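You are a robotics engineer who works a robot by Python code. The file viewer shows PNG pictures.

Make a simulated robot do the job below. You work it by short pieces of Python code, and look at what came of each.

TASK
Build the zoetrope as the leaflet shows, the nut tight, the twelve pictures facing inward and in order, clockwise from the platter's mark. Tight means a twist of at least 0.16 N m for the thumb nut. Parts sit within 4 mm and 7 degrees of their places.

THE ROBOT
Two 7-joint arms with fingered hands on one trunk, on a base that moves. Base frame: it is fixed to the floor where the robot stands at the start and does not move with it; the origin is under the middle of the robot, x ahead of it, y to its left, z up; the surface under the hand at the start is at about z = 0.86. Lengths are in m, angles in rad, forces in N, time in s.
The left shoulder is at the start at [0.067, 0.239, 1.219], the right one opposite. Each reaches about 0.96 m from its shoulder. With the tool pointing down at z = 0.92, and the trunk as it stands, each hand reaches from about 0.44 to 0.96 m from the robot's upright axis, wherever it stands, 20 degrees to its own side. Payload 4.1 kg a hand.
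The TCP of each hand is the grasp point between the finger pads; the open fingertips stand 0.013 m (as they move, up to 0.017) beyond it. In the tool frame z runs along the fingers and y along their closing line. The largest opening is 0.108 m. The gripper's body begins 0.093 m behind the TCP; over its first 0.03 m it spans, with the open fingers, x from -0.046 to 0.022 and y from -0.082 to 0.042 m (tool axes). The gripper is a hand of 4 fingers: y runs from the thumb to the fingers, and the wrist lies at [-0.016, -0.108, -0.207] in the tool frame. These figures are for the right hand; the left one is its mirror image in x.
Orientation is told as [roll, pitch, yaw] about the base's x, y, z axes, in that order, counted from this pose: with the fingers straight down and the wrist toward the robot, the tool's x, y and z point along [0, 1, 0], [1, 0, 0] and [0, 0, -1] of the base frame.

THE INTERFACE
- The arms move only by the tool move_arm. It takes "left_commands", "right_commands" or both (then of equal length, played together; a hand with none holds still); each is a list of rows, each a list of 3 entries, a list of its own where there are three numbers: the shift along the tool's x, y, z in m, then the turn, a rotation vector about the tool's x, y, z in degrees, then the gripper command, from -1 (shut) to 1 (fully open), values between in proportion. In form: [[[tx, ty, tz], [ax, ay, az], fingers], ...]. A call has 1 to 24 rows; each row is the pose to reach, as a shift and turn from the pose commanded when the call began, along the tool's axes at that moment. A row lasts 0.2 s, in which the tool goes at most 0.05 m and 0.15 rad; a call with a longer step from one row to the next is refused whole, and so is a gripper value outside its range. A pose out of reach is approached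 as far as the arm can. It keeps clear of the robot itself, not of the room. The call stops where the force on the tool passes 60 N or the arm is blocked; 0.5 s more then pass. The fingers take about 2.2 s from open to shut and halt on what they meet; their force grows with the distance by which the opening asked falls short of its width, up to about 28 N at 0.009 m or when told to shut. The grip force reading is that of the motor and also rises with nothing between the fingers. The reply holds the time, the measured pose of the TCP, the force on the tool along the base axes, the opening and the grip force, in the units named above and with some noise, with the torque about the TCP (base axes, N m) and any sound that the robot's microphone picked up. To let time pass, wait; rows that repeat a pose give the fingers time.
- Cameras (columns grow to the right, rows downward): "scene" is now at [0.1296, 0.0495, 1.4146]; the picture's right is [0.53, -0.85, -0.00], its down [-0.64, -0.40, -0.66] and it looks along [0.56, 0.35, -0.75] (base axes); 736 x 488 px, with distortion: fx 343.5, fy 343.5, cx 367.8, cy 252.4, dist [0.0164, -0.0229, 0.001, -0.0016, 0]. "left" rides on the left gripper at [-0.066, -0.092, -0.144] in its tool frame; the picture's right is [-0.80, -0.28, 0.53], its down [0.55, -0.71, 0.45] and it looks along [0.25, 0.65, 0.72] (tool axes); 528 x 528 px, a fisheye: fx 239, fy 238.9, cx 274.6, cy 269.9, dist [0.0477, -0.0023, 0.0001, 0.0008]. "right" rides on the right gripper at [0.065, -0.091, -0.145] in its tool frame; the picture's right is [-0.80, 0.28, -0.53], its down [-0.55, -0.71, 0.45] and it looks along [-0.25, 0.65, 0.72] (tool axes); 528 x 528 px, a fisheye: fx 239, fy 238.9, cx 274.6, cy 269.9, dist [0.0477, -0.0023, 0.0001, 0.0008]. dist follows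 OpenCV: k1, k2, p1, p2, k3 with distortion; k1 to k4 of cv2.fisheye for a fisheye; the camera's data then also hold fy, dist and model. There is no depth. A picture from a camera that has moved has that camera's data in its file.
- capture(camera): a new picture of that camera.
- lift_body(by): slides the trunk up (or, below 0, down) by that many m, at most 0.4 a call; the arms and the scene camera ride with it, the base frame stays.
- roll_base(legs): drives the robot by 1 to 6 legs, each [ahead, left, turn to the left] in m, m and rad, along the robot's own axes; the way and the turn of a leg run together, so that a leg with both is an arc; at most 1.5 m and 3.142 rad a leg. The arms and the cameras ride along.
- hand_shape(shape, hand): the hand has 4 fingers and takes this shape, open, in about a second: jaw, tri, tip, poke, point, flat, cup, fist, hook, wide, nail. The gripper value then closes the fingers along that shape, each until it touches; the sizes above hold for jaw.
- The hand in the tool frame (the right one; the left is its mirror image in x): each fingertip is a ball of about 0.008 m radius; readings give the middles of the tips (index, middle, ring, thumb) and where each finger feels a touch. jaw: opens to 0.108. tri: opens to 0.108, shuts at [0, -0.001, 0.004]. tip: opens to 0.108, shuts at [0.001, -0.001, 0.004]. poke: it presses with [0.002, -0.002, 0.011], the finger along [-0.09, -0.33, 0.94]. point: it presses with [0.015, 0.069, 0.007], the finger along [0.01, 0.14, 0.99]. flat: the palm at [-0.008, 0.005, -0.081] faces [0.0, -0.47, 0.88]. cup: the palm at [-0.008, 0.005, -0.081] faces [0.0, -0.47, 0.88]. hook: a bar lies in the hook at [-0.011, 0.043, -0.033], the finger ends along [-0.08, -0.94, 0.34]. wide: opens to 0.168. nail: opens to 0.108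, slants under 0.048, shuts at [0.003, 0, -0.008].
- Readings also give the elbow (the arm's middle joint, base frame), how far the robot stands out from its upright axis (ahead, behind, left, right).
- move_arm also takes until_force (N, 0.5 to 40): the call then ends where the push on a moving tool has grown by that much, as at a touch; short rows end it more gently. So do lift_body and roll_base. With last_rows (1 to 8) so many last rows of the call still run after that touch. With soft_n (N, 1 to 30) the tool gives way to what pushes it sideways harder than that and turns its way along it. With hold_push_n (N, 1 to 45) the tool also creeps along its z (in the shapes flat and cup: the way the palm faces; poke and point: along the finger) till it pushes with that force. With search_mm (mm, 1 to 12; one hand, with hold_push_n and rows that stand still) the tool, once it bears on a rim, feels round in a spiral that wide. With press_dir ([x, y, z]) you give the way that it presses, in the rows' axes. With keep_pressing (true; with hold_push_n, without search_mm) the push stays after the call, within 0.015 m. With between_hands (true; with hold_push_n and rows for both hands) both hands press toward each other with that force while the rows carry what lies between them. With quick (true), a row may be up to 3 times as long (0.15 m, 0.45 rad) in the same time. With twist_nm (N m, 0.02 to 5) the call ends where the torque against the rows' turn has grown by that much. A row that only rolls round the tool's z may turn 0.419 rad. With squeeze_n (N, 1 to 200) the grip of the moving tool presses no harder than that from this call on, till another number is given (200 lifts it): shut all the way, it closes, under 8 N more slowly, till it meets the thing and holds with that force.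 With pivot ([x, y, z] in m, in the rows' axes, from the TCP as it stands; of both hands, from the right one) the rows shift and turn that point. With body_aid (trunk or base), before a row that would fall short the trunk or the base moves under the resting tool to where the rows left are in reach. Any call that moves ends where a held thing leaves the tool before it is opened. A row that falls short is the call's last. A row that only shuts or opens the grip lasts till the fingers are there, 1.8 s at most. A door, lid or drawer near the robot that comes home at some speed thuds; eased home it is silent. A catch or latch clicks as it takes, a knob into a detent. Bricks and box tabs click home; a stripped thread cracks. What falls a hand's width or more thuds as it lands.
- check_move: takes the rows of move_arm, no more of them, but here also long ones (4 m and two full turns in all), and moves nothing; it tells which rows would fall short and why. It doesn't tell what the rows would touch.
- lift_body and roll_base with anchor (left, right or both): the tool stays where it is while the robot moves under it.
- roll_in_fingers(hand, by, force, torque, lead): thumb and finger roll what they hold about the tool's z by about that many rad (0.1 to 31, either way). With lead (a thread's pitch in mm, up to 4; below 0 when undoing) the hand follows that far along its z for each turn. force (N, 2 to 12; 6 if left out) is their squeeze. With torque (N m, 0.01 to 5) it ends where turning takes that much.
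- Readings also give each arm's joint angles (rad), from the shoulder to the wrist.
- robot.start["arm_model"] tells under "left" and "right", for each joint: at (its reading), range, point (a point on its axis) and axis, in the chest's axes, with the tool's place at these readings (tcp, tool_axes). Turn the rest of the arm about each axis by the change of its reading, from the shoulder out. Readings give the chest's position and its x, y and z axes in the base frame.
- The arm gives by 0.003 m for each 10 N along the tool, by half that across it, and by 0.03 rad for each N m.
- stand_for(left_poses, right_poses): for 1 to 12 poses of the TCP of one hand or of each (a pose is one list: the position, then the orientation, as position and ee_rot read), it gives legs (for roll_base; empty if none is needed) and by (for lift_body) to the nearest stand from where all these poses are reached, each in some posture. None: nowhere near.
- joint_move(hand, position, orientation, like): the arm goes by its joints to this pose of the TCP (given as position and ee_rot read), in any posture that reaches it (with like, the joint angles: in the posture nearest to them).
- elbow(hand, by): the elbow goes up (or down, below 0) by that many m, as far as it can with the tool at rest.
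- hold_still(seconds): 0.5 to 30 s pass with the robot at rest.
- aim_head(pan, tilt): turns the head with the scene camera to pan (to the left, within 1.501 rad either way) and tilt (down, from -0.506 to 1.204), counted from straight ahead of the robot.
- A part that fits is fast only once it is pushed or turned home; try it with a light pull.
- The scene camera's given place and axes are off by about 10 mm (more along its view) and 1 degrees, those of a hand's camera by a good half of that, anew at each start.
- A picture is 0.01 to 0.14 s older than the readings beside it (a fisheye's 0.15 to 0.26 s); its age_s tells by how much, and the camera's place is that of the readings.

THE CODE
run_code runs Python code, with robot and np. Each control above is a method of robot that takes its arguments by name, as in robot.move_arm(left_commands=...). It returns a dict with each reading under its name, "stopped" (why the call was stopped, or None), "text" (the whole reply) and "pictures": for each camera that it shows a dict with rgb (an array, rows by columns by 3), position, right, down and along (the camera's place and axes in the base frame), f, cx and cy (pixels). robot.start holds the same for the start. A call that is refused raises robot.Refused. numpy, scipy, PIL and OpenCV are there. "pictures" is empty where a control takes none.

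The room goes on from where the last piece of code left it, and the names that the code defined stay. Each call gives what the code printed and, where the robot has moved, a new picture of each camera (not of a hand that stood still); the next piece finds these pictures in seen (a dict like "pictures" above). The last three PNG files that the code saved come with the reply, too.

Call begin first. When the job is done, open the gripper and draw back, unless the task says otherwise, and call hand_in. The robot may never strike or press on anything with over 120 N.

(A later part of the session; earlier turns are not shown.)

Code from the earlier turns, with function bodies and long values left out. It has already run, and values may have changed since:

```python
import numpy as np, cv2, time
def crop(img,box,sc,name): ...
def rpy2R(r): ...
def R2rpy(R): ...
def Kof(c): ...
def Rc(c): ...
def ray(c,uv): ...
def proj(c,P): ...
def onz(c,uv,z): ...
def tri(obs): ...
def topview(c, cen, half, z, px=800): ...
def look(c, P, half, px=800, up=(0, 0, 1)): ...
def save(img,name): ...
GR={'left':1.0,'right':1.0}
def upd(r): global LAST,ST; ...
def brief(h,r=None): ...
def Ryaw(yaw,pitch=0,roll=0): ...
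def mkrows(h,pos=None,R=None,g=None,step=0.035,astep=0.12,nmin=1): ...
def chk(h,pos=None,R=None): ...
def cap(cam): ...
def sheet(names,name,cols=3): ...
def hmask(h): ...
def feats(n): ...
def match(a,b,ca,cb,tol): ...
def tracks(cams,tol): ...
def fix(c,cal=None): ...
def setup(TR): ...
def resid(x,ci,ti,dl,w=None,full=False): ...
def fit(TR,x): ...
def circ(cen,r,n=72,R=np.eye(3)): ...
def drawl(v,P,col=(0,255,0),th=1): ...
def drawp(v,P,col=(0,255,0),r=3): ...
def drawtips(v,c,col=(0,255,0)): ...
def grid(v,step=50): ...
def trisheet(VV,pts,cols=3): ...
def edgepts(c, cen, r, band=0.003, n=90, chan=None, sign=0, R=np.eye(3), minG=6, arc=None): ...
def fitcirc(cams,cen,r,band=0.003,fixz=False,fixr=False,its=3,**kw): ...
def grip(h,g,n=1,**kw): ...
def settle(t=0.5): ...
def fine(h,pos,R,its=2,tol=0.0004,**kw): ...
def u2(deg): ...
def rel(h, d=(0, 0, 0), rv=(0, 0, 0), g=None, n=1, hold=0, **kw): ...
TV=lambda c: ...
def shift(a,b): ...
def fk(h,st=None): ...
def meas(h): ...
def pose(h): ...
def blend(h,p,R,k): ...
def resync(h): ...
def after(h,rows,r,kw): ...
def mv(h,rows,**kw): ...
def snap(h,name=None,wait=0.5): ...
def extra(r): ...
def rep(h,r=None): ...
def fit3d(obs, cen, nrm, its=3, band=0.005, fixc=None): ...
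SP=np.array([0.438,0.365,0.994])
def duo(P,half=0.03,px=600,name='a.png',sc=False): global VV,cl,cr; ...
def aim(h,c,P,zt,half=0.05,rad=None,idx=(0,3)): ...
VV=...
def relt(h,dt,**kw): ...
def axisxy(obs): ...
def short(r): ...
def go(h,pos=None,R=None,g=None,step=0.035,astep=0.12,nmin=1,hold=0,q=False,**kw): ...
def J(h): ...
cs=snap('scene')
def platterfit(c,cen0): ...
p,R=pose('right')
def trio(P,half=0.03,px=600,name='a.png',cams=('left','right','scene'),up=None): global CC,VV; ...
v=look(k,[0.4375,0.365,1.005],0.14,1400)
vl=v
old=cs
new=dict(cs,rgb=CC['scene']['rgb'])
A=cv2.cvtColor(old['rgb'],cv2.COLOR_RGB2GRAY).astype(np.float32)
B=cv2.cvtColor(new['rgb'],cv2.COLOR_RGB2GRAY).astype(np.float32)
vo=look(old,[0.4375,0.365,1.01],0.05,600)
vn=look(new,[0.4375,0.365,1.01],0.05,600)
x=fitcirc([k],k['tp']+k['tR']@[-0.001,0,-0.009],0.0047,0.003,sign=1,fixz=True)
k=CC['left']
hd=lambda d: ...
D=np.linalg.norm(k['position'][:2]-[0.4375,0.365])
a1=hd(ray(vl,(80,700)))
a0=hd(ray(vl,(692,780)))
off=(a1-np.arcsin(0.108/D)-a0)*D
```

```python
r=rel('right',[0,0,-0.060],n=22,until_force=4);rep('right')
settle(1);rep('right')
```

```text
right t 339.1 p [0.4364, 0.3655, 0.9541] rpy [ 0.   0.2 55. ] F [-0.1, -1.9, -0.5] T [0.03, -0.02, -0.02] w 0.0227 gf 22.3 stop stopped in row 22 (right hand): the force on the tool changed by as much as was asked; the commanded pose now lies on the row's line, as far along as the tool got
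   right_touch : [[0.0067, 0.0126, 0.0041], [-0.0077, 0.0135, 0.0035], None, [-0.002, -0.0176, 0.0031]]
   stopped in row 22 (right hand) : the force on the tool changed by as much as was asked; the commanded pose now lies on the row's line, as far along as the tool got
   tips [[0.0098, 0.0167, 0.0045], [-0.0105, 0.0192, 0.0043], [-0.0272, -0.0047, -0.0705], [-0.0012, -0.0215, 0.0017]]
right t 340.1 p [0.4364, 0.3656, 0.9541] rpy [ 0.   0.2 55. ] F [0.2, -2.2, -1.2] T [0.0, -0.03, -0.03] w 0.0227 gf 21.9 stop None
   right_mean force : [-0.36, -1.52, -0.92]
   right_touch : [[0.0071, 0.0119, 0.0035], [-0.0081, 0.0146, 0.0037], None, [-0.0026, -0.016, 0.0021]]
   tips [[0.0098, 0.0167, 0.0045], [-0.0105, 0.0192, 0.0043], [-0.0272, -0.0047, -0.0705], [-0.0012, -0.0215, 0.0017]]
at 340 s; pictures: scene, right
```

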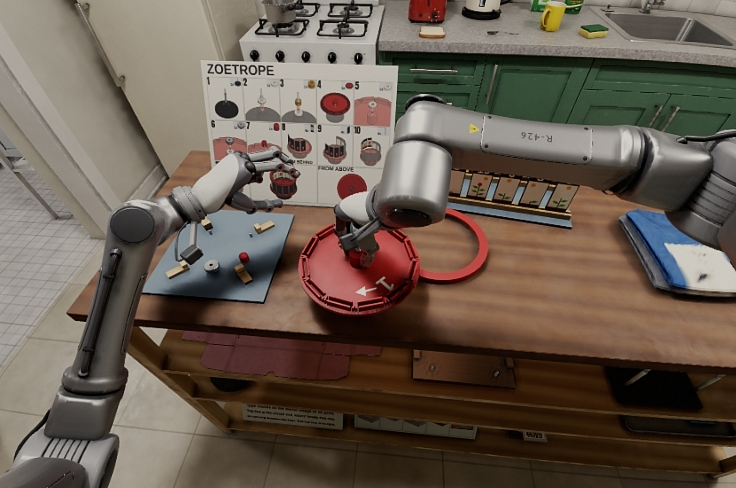

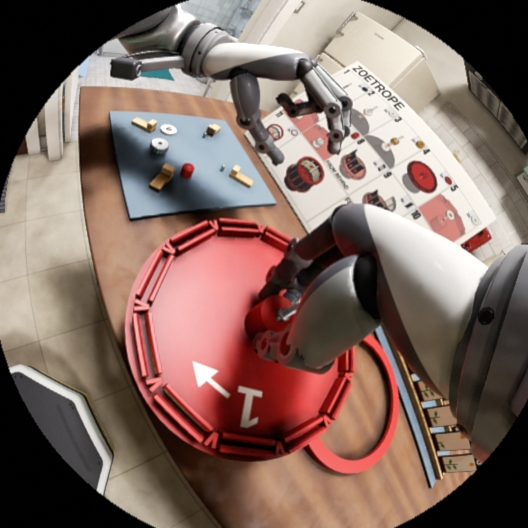

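```python
grip('right',-0.1,2);rep('right')
rel('right',[0,0,0.07],n=6)
trio([0.4375,0.365,0.965],0.035)
k=CC['left'];v=look(k,[0.4375,0.365,0.96],0.045,900)
for z in np.arange(0.925,1.0,0.005):
    P=np.array([0.4375,0.365,z]);uv=proj(v,P);cv2.line(v['rgb'],(int(uv[0])+180,int(uv[1])),(int(uv[0])+210,int(uv[1])),(0,255,0),1);cv2.putText(v['rgb'],'%.3f'%z,(int(uv[0])+215,int(uv[1])+4),0,0.45,(0,255,0),1)
drawl(v,circ([0.438,0.365,0.960],0.017));save(v,'b.png')
```

```text
right t 341.7 p [0.4357, 0.3669, 0.954] rpy [ 0.   0.3 55. ] F [0.1, 0.2, 0.3] T [-0.04, -0.01, -0.01] w 0.0491 gf 0.2 stop None
   right_mean force : [0.42, -0.5, 0.06]
   tips [[0.0095, 0.0309, 0.0038], [-0.0087, 0.0321, 0.0033], [-0.0271, -0.0071, -0.06], [-0.003, -0.0321, 0.0032]]
at 344 s; pictures: scene, right, a.png, b.png
```

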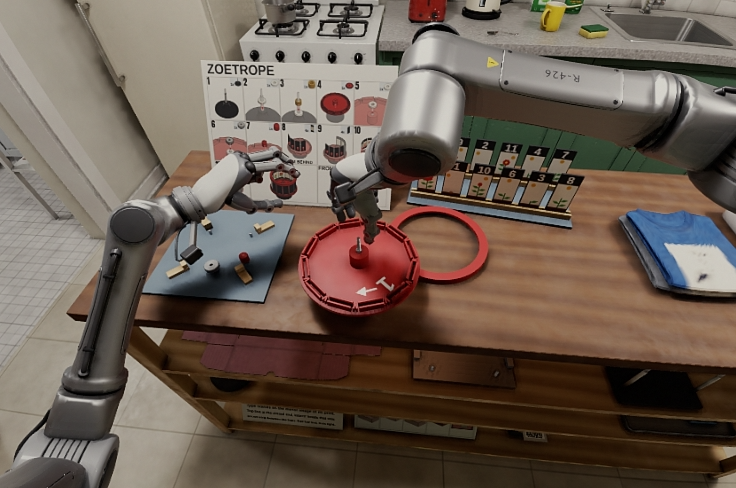

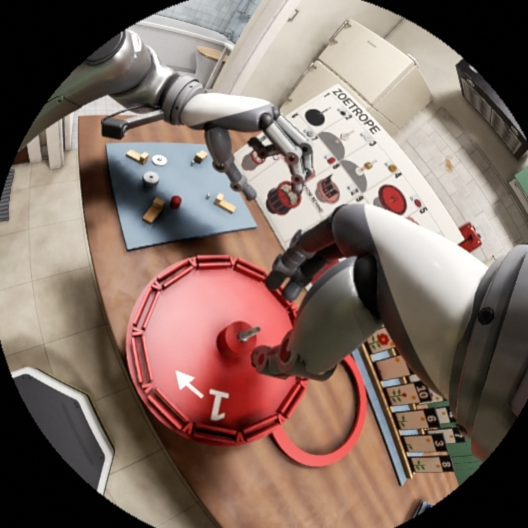

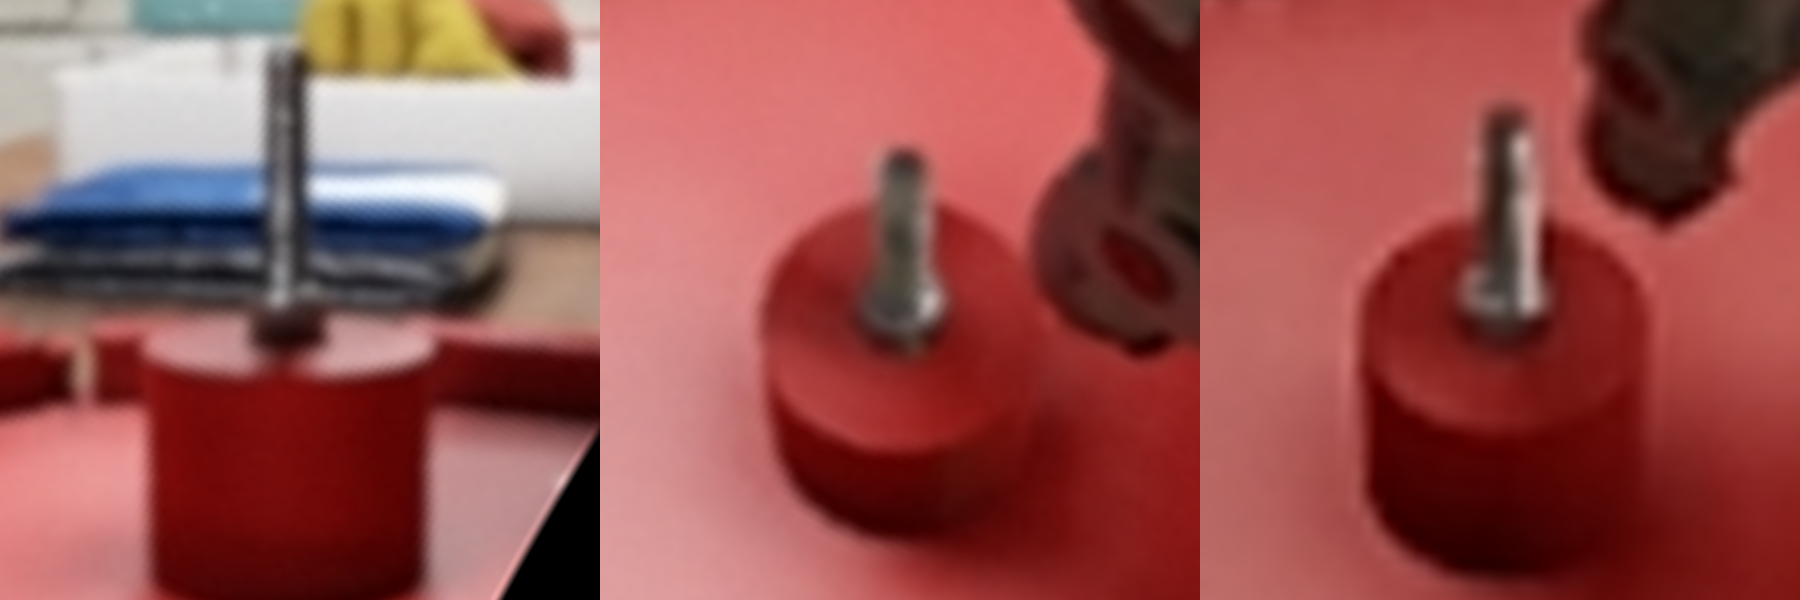

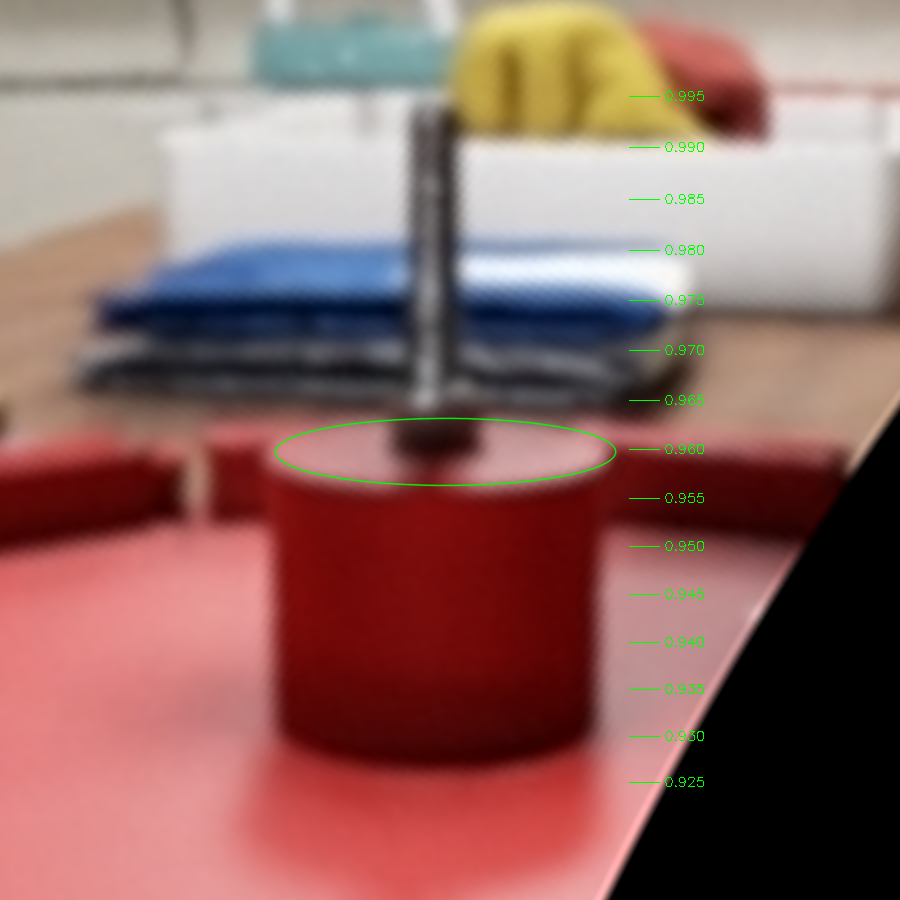

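```python
go('right',[0.52,0.20,1.10],Ryaw(60,-20))
go('right',[0.56,0.15,1.09],Ryaw(65,-45));J('right')
go('left',[0.46,0.62,1.06],Ryaw(-35,-30))
WA=np.array([0.3715,0.7103,0.8715])
go('left',WA+[0,0,0.12],Ryaw(-50));J('left')
upd(robot.hand_shape(shape='nail',hand='left'));GR['left']=1;grip('left',-0.29,2)
go('left',WA+[0,0,0.03],Ryaw(-50),step=0.015);J('left')
c=snap('left');print(c['tp'],pose('left')[0],c['tips'])
x=fitcirc([c],WA,0.0141,0.005,sign=-1,fixz=True);d=c['tR'].T@(x[:3]-c['tp']);print('rel',d)
save(aim('left',c,x[:3],0.867,rad=x[3],half=0.07),'a.png')
```

```text
right t 345.8 p [0.5191, 0.2009, 1.0985] rpy [ -0.2 -20.   60.2] F [-0.1, -0.7, -0.7] T [-0.03, -0.01, -0.02] w 0.0495 gf 0.1 stop None
right t 347.9 p [0.5604, 0.1507, 1.0888] rpy [  0.1 -45.   65. ] F [-0.5, -0.3, 0.4] T [0.02, 0.02, -0.02] w 0.0498 gf 0.2 stop None
right q [1.288, 1.515, -1.518, 1.998, -1.888, -0.241, -2.803] elbow [0.3508, -0.3327, 1.2958]
left t 349.6 p [0.4609, 0.6208, 1.0625] rpy [ -0.4 -30.1 -34.9] F [0.2, -0.2, 0.1] T [-0.01, 0.0, -0.01] w 0.0537 gf 0.1 stop None
left t 351.2 p [0.3694, 0.7104, 0.9906] rpy [  0.2  -0.1 -49.8] F [-0.3, 0.2, 0.9] T [0.02, 0.03, -0.03] w 0.0537 gf 0.0 stop None
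left q [0.482, 1.056, -0.051, 1.794, 1.637, -1.574, -0.665] elbow [-0.0078, 0.7453, 1.0762]
left t 356.2 p [0.3706, 0.7115, 0.9005] rpy [  0.   -0.1 -50. ] F [-0.1, 0.5, -0.1] T [0.01, 0.0, -0.03] w 0.0391 gf 0.1 stop None
left q [0.391, 0.976, -0.113, 1.737, 1.538, -1.475, -0.782] elbow [-0.0148, 0.7279, 1.0367]
[0.3716 0.7105 0.9016] [0.3713 0.7106 0.9012] [[-0.0007  0.0273 -0.007 ]
 [ 0.01   -0.0037 -0.0512]
 [ 0.0269 -0.007  -0.0586]
 [ 0.0014 -0.0284 -0.0094]]
circ [0.3731 0.7099 0.8715 0.0145] n 61 med 0.06
rel [0.0007 0.0013 0.0301]
at 357 s; pictures: scene, right, left, a.png
```

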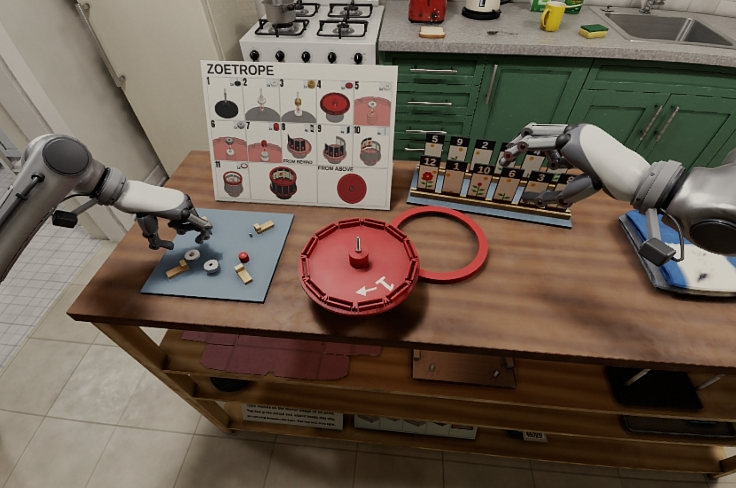

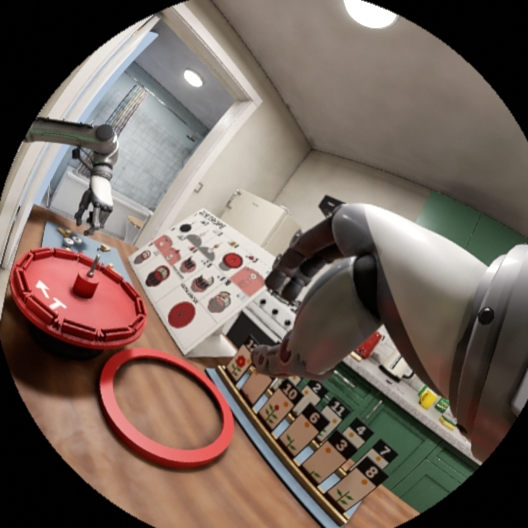

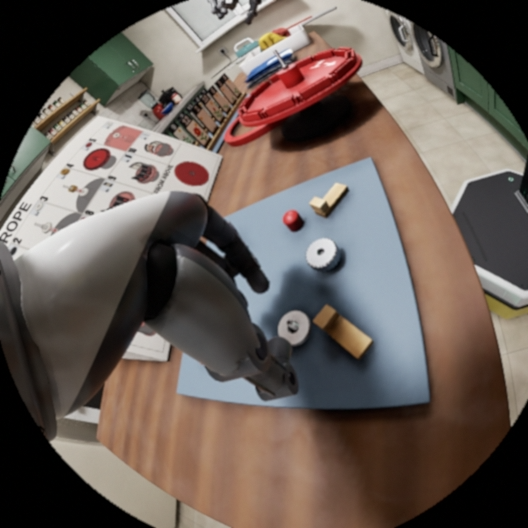

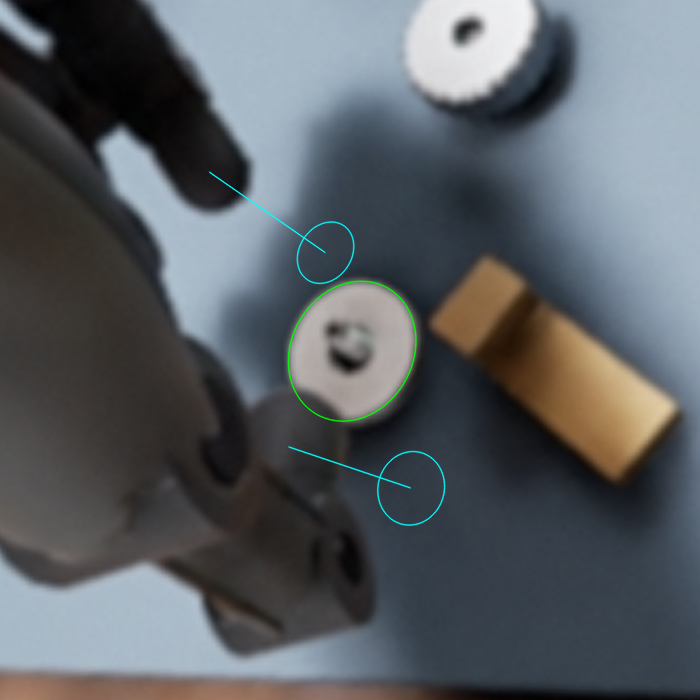

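```python
relt('left',[0.0005,0.0012,0])
p,R=pose('left')
go('left',[p[0],p[1],0.871],step=0.005,until_force=4)
r=grip('left',GR['left'],6,hold_push_n=3);rep('left')
r=grip('left',-1,3,hold_push_n=3,squeeze_n=5);rep('left')
c=snap('left',wait=0);im1=look(c,c['tp'],0.035,600,up=-c['down'])['rgb']
rel('left',[0,0,0.024],n=3,hold=1);rep('left')
c=snap('left',wait=1);im2=look(c,c['tp'],0.035,600,up=-c['down'])['rgb'];rep('left')
cs=snap('scene',wait=0);sheet([im1,im2,look(cs,c['tp'],0.05,600)['rgb']],'a.png',3)
```

```text
left t 359.5 p [0.3729, 0.7095, 0.8713] rpy [  0.1  -0.1 -50. ] F [0.4, -0.5, 0.1] T [0.01, 0.03, 0.01] w 0.0391 gf 0.0 stop None
left t 360.9 p [0.3726, 0.7092, 0.8698] rpy [  0.1  -0.2 -50. ] F [0.1, 0.4, 1.6] T [-0.05, -0.04, 0.03] w 0.0397 gf 0.2 stop None
   left_mean force : [0.32, 0.24, 1.43]
   left_touch : [[-0.0046, 0.0241, 0.0013], None, None, None]
   tips [[-0.0009, 0.0272, -0.0084], [0.01, -0.0037, -0.0512], [0.0269, -0.007, -0.0586], [0.0014, -0.0284, -0.0094]]
left t 362.9 p [0.3728, 0.7087, 0.8696] rpy [  0.1  -0.1 -50. ] F [0.8, 0.1, 3.6] T [-0.03, 0.0, 0.0] w 0.0211 gf 5.0 stop None
   left_mean force : [0.16, -0.38, 3.05]
   left_touch : [[-0.0019, 0.015, -0.0041], None, None, [0.0011, -0.011, -0.0032]]
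   tips [[-0.0016, 0.0191, -0.0075], [0.0099, -0.0034, -0.0598], [0.0266, -0.0065, -0.0673], [-0.0016, -0.0173, -0.009]]
left t 363.8 p [0.3726, 0.7089, 0.8918] rpy [  0.2  -0.1 -49.9] F [0.3, 0.5, 0.1] T [-0.01, -0.05, 0.02] w 0.0192 gf 5.1 stop None
   left_touch : [[0.0033, 0.0148, -0.0004], None, None, [0.0041, -0.0108, -0.0009]]
   tips [[-0.0018, 0.0181, -0.0078], [0.0103, -0.003, -0.0609], [0.0269, -0.005, -0.0707], [-0.0016, -0.0173, -0.009]]
left t 364.8 p [0.3736, 0.7081, 0.8919] rpy [  0.1  -0.1 -49.9] F [1.1, 0.7, 0.1] T [-0.01, -0.03, -0.01] w 0.0192 gf 5.4 stop None
   left_mean force : [0.05, 0.06, 0.02]
   left_touch : [[0.003, 0.0155, -0.0009], None, None, [0.0042, -0.0109, -0.0014]]
   tips [[-0.0018, 0.0181, -0.0078], [0.0103, -0.003, -0.0609], [0.0269, -0.005, -0.0707], [-0.0016, -0.0173, -0.009]]
at 365 s; pictures: scene, left, a.png
```

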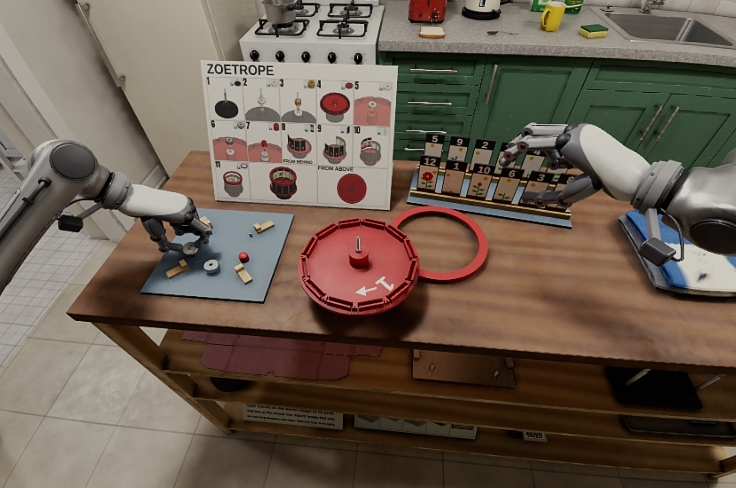

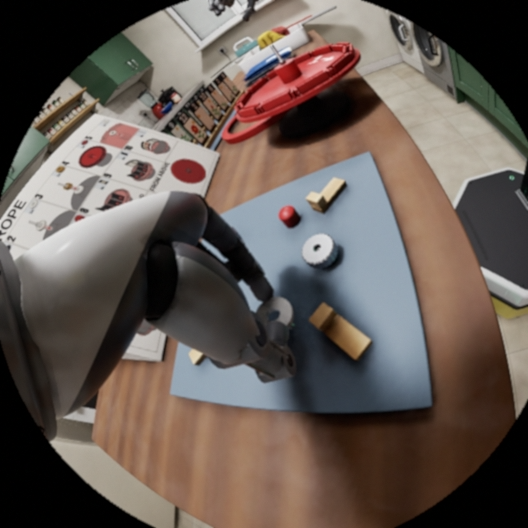

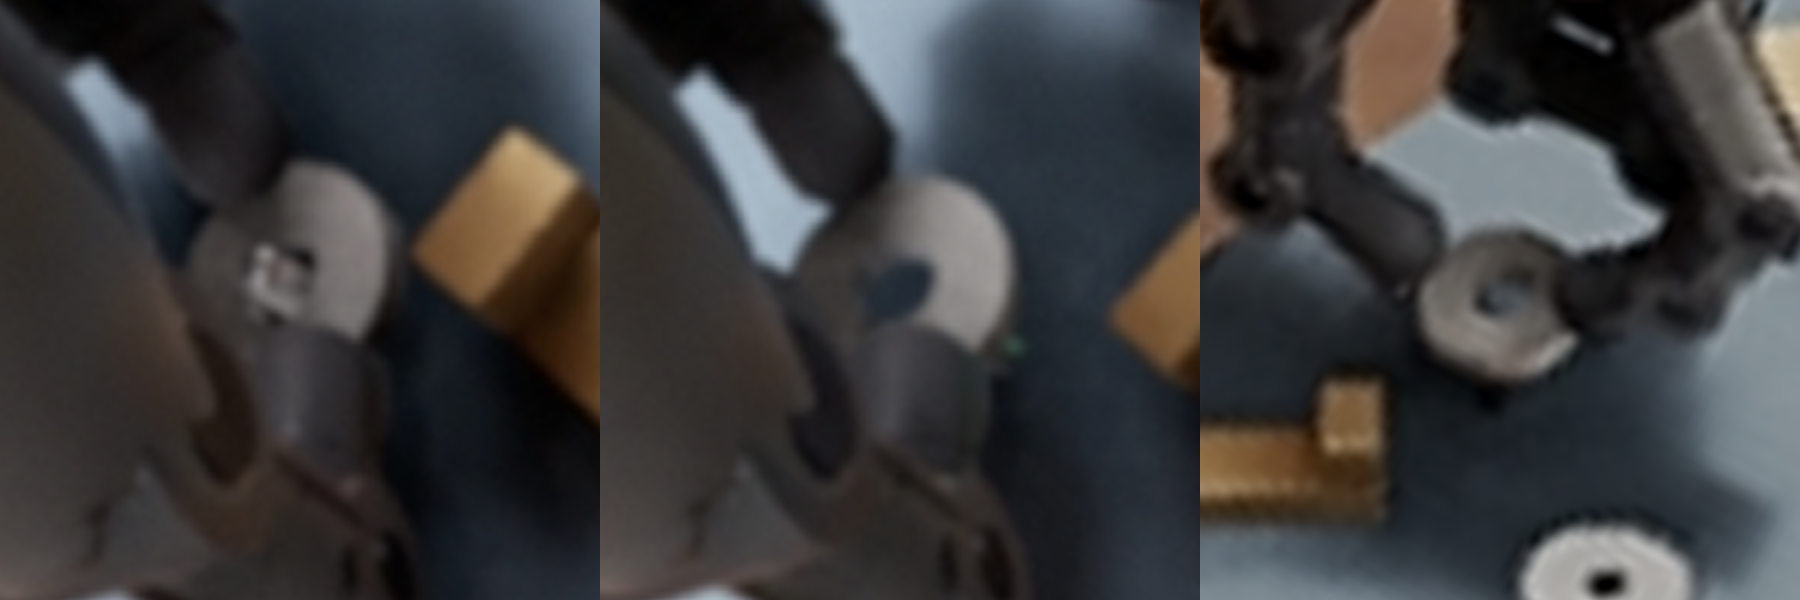

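```python
go('right',[0.575,0.265,1.04],Ryaw(68,-55));J('right')
go('left',[0.38,0.66,1.03],Ryaw(-40),step=0.015)
go('left',[0.4375,0.366,1.03],Ryaw(-25),step=0.025)
go('left',[0.4375,0.366,1.012],Ryaw(-25),step=0.01);rep('left');J('left')
duo(SP+[0,0,0.006],0.03)
```

```text
right t 366.8 p [0.5779, 0.2678, 1.0377] rpy [ -0.3 -55.2  68.1] F [1.2, 0.8, 1.0] T [-0.02, 0.0, -0.01] w 0.0498 gf 0.2 stop None
right q [0.881, 1.094, -1.068, 1.791, -1.953, -0.199, -3.026] elbow [0.4061, -0.265, 1.1356]
left t 369.2 p [0.3791, 0.6593, 1.0282] rpy [ -0.1  -0.1 -40.5] F [-0.6, 0.8, 0.2] T [0.0, 0.03, -0.04] w 0.0192 gf 4.9 stop None
left t 372.8 p [0.4399, 0.3666, 1.0281] rpy [ -0.3  -0.2 -25.2] F [-0.1, 0.4, 0.0] T [-0.01, -0.02, -0.02] w 0.0193 gf 4.7 stop None
left t 373.7 p [0.4388, 0.3664, 1.012] rpy [ -0.1   0.2 -24.6] F [0.2, -0.1, 0.1] T [-0.01, -0.03, -0.02] w 0.0186 gf 5.1 stop None
left t 373.7 p [0.4388, 0.3664, 1.012] rpy [ -0.1   0.2 -24.6] F [0.2, -0.1, 0.1] T [-0.01, -0.03, -0.02] w 0.0186 gf 5.1 stop None
   left_touch : [[0.0032, 0.015, -0.0007], None, None, [0.0038, -0.0106, -0.0011]]
   tips [[-0.0026, 0.0179, -0.0078], [0.0103, -0.003, -0.0609], [0.0269, -0.005, -0.0707], [-0.0013, -0.0174, -0.0084]]
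left q [0.791, 0.616, -0.646, 2.313, 0.853, -1.649, 0.614] elbow [0.1623, 0.6392, 1.0265]
at 374 s; pictures: scene, right, left, a.png
```

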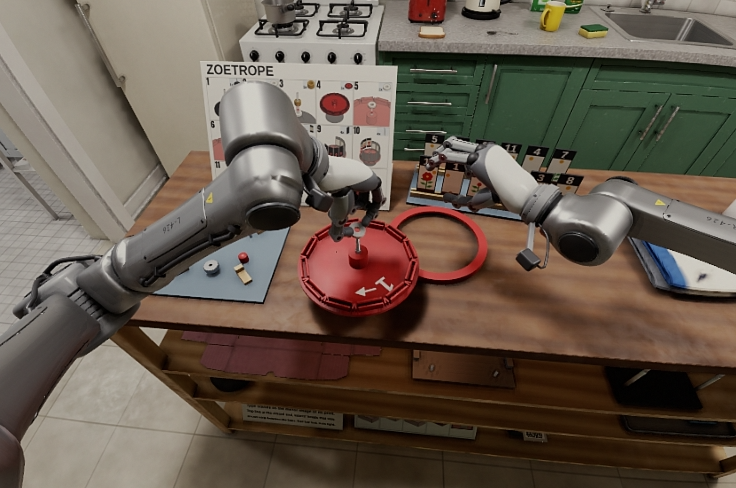

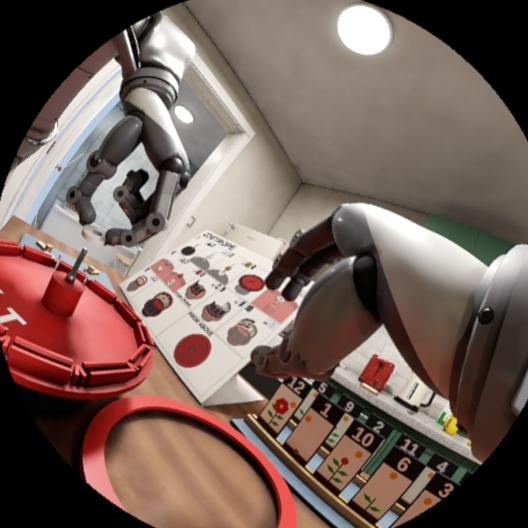

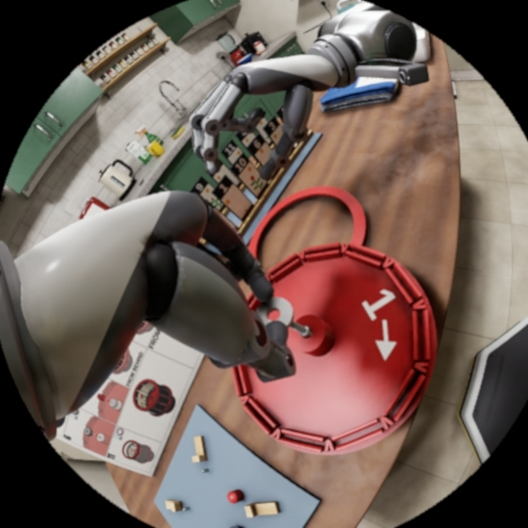

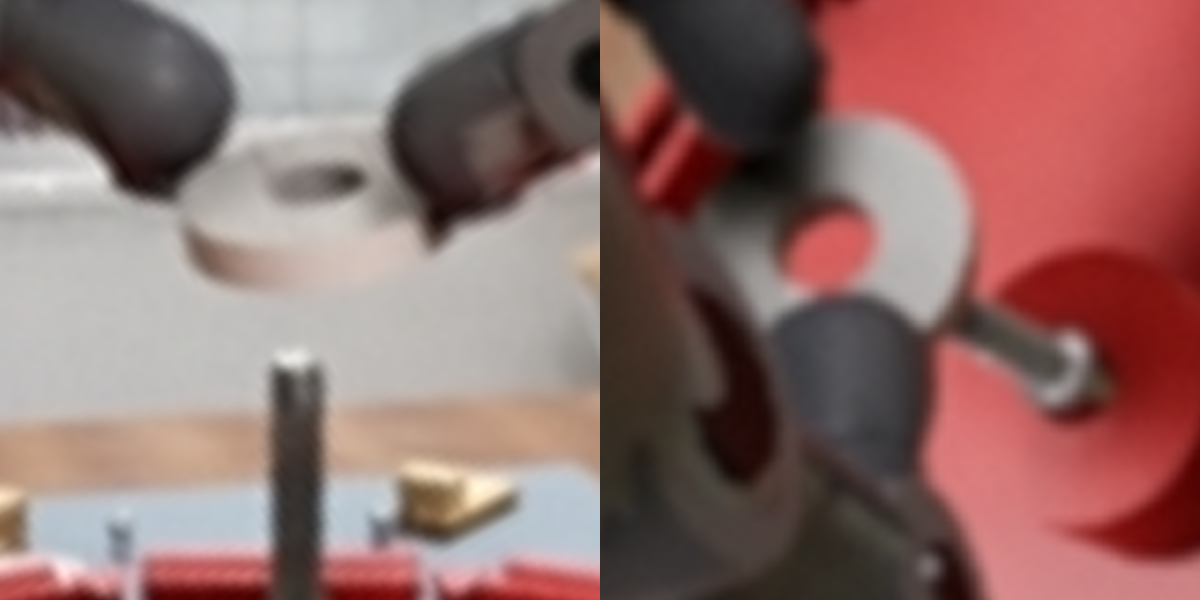

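```python
rel('left',[-0.002,-0.002,0],13*u2(168),n=4);brief('left')
duo(SP+[0,0,0.006],0.03)
```

```text
left t 375.7 p [0.4371, 0.3656, 1.0118] rpy [-12.9  -2.9 -24.4] F [-0.6, -0.3, -0.3] T [-0.01, 0.01, -0.01] w 0.0173 gf 4.8 stop None
at 376 s; pictures: scene, left, a.png
```

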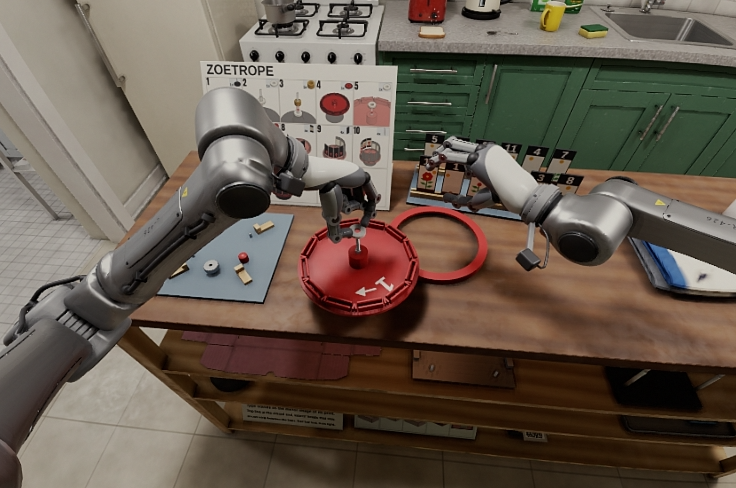

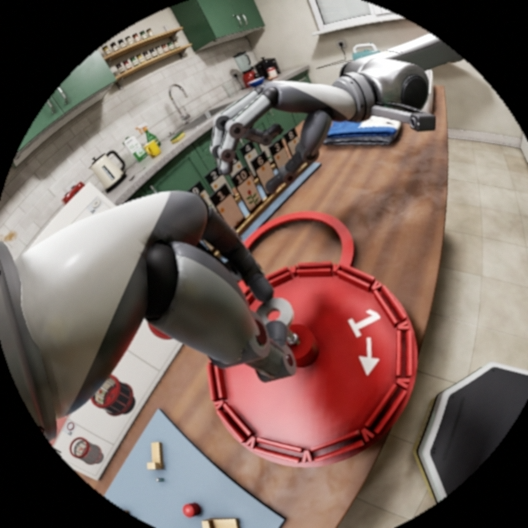

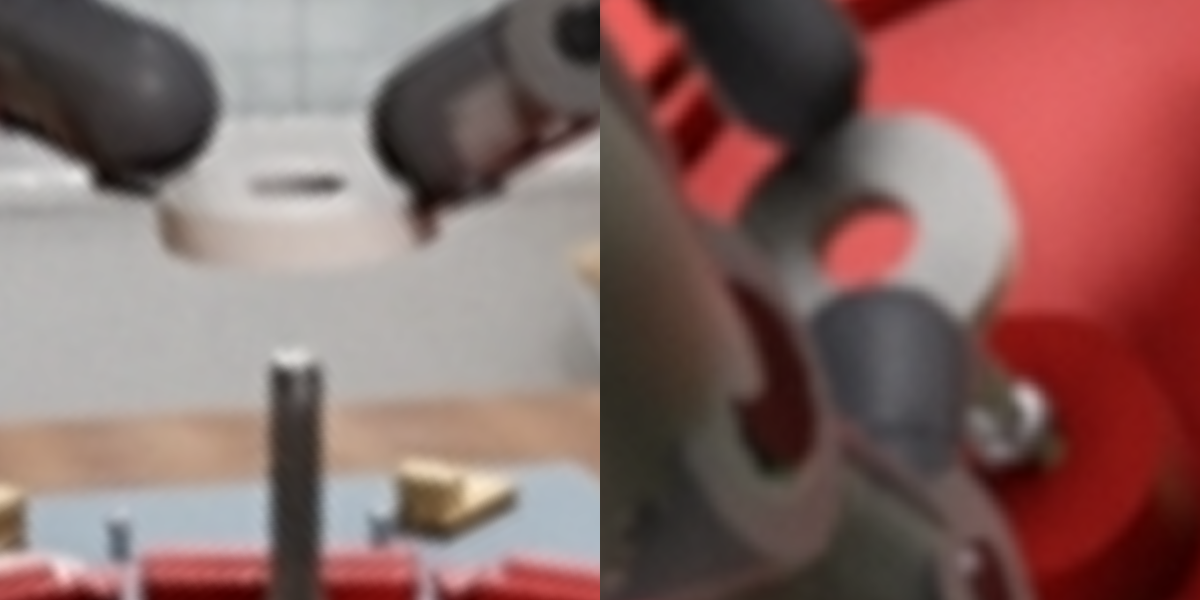

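```python
a=axisxy([(VV['r'],(298,365)),(VV['l'],(1008-600,423))]);b=axisxy([(VV['r'],(297,185)),(VV['l'],(864-600,240))])
print(a,b,a-b);trisheet(VV,[(297,185),(864,240)],2)
rel('left',[*(a-b),-0.004],n=2)
r=rel('left',[0,0,-0.030],n=10,until_force=3.5);rep('left')
duo(SP-[0,0,0.016],0.03)
```

```text
[0.4379 0.3643] [0.4378 0.3641] [0.0001 0.0003]
[0.4379 0.364  1.0117] [[0.6, -0.4], [0.6, 0.4]]
left t 379.6 p [0.4351, 0.3637, 0.9774] rpy [-12.9  -2.9 -24.4] F [0.0, -0.3, 0.6] T [0.0, 0.03, 0.0] w 0.0183 gf 4.5 stop None
   left_touch : [[0.0037, 0.0135, -0.0007], None, None, [0.0038, -0.0123, -0.0002]]
   tips [[-0.0022, 0.0179, -0.0082], [0.0103, -0.003, -0.0609], [0.0269, -0.005, -0.0707], [-0.0008, -0.0166, -0.0087]]
at 380 s; pictures: scene, left, a.png
```

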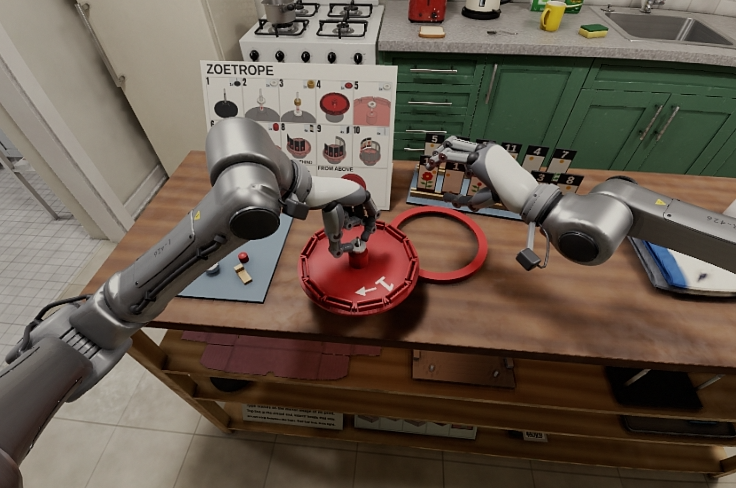

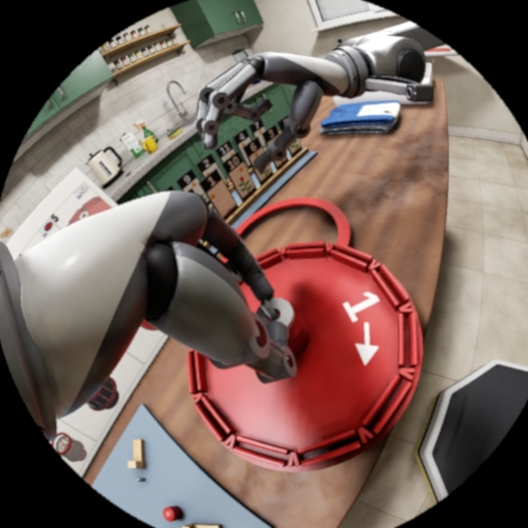

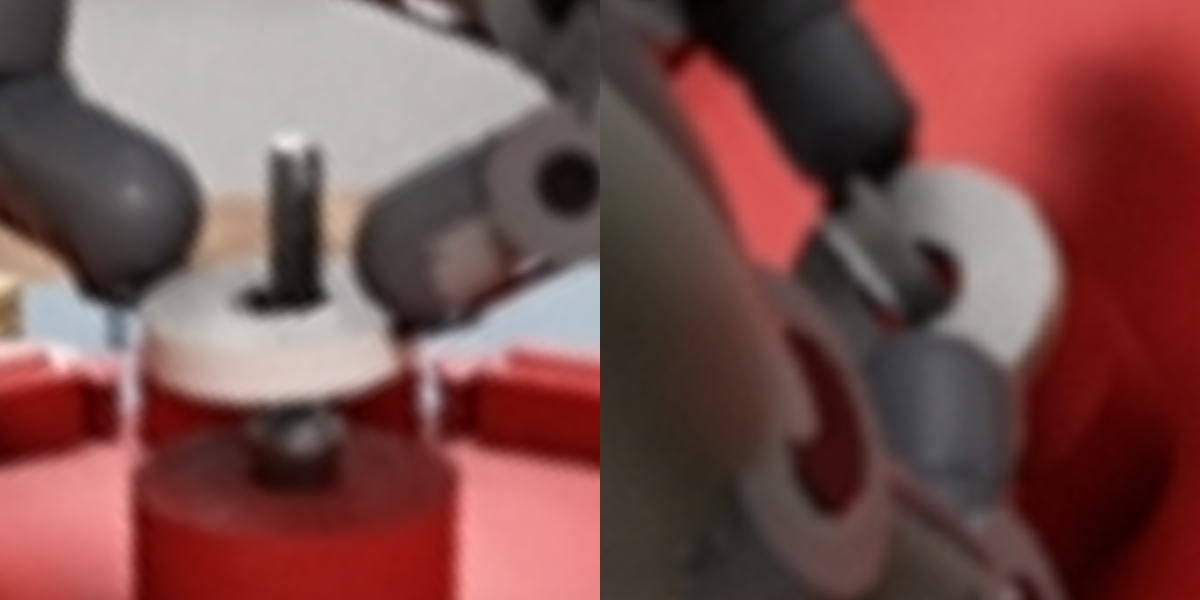

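```python
a=axisxy([(VV['r'],(296,290)),(VV['l'],(845-600,203))]);b=axisxy([(VV['r'],(283,297)),(VV['l'],(906-600,285))]);print(a-b)
rel('left',[*(a-b),-0.003],n=2)
r=rel('left',[0,0,-0.012],n=8,until_force=3);rep('left')
duo(SP-[0,0,0.025],0.03)
```

```text
[ 0.0013 -0.0005]
left t 383.1 p [0.436, 0.3648, 0.9647] rpy [-12.8  -2.9 -24.4] F [0.2, 0.0, 3.2] T [0.04, -0.01, 0.01] w 0.0196 gf 5.0 stop None
   left_touch : [[0.0016, 0.0144, -0.0008], None, None, [0.0043, -0.0112, -0.0006]]
   tips [[-0.0022, 0.0179, -0.0082], [0.0103, -0.003, -0.0609], [0.0269, -0.005, -0.0707], [-0.0008, -0.0166, -0.0087]]
at 384 s; pictures: scene, left, a.png
```

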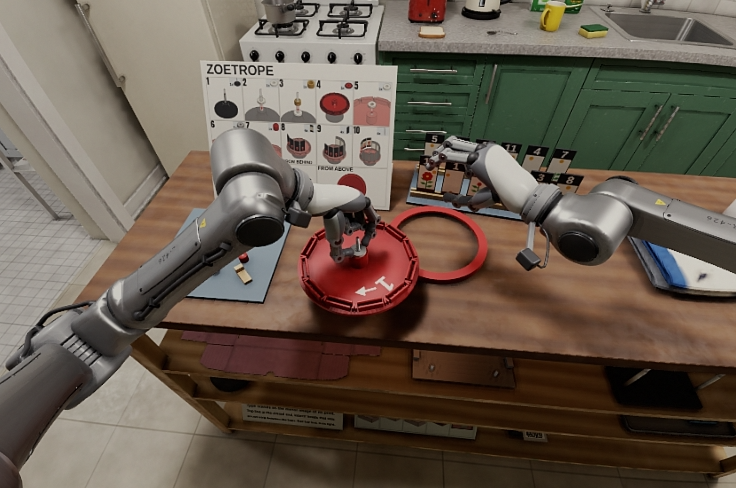

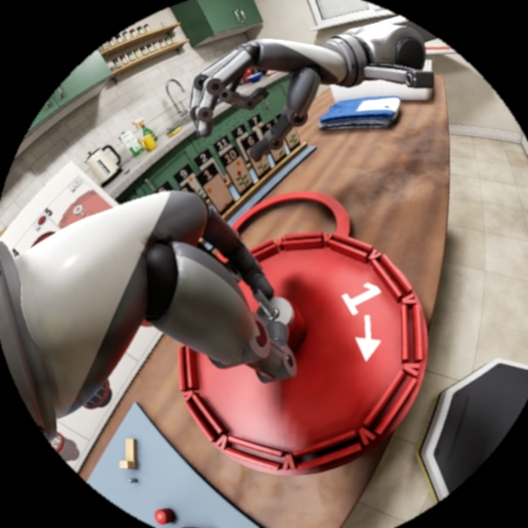

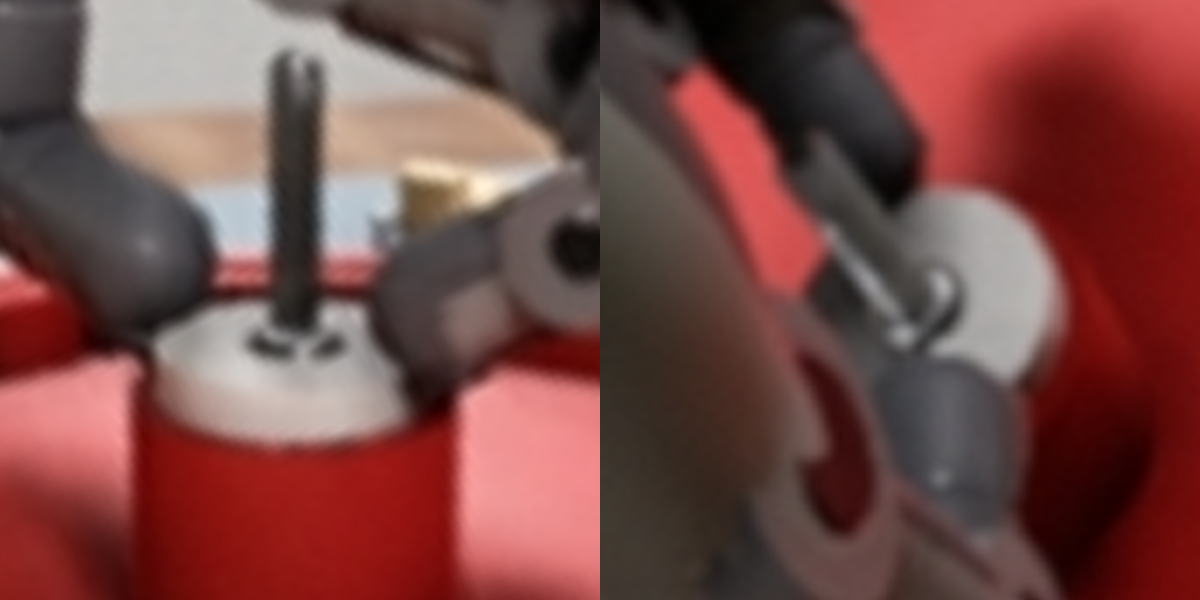

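```python
grip('left',-0.25,2)
rel('left',[0,0,0.065],n=6)
duo(SP-[0,0,0.025],0.03,name='b.png')
NT=np.array([0.3595,0.6467,0.8835])
go('left',[0.40,0.56,1.04],Ryaw(-25))
upd(robot.hand_shape(shape='tip',hand='left'));GR['left']=1;grip('left',-0.18,2)
go('left',NT+[0,0,0.10],Ryaw(0))
go('left',NT+[0,0,0.03],Ryaw(0),step=0.015);J('left')
c=snap('left');print(c['tp'],pose('left')[0],c['tips'])
x=fitcirc([c],NT,0.0134,0.005,sign=-1,fixz=True);d=c['tR'].T@(x[:3]-c['tp']);print('rel',d)
x2=fitcirc([c],x[:3],0.0025,0.002,sign=1,fixz=True);d2=c['tR'].T@(x2[:3]-c['tp']);print('rel',d2)
save(aim('left',c,x[:3],0.878,rad=x[3],half=0.06),'a.png')
```

```text
left t 389.5 p [0.3985, 0.5604, 1.0404] rpy [ -0.1   0.1 -25.2] F [-0.2, 0.1, 0.0] T [0.0, -0.01, -0.01] w 0.0413 gf 0.0 stop None
left t 393.6 p [0.3583, 0.6471, 0.9855] rpy [-0.4 -0.1 -0.3] F [-0.6, 0.3, 0.8] T [0.02, -0.02, -0.01] w 0.0446 gf 0.0 stop None
left t 395.1 p [0.3595, 0.6466, 0.913] rpy [-0.1  0.1 -0.2] F [0.2, -0.2, -0.2] T [-0.01, -0.04, 0.04] w 0.0446 gf 0.0 stop None
left q [0.202, 0.927, -0.195, 2.217, 0.817, -1.365, 0.393] elbow [-0.0656, 0.7059, 0.9957]
[0.3604 0.6465 0.9135] [0.3595 0.6467 0.9134] [[ 0.0002  0.0301  0.0037]
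 [ 0.0102 -0.0039 -0.0505]
 [ 0.0263 -0.0085 -0.0592]
 [ 0.0029 -0.0308  0.003 ]]
circ [0.3588 0.6465 0.8835 0.0144] n 44 med 0.13
rel [ 0.     -0.0015  0.0301]
circ [0.3593 0.6468 0.8835 0.0031] n 57 med 0.09
rel [ 0.0003 -0.001   0.03  ]
at 396 s; pictures: scene, left, b.png, a.png
```

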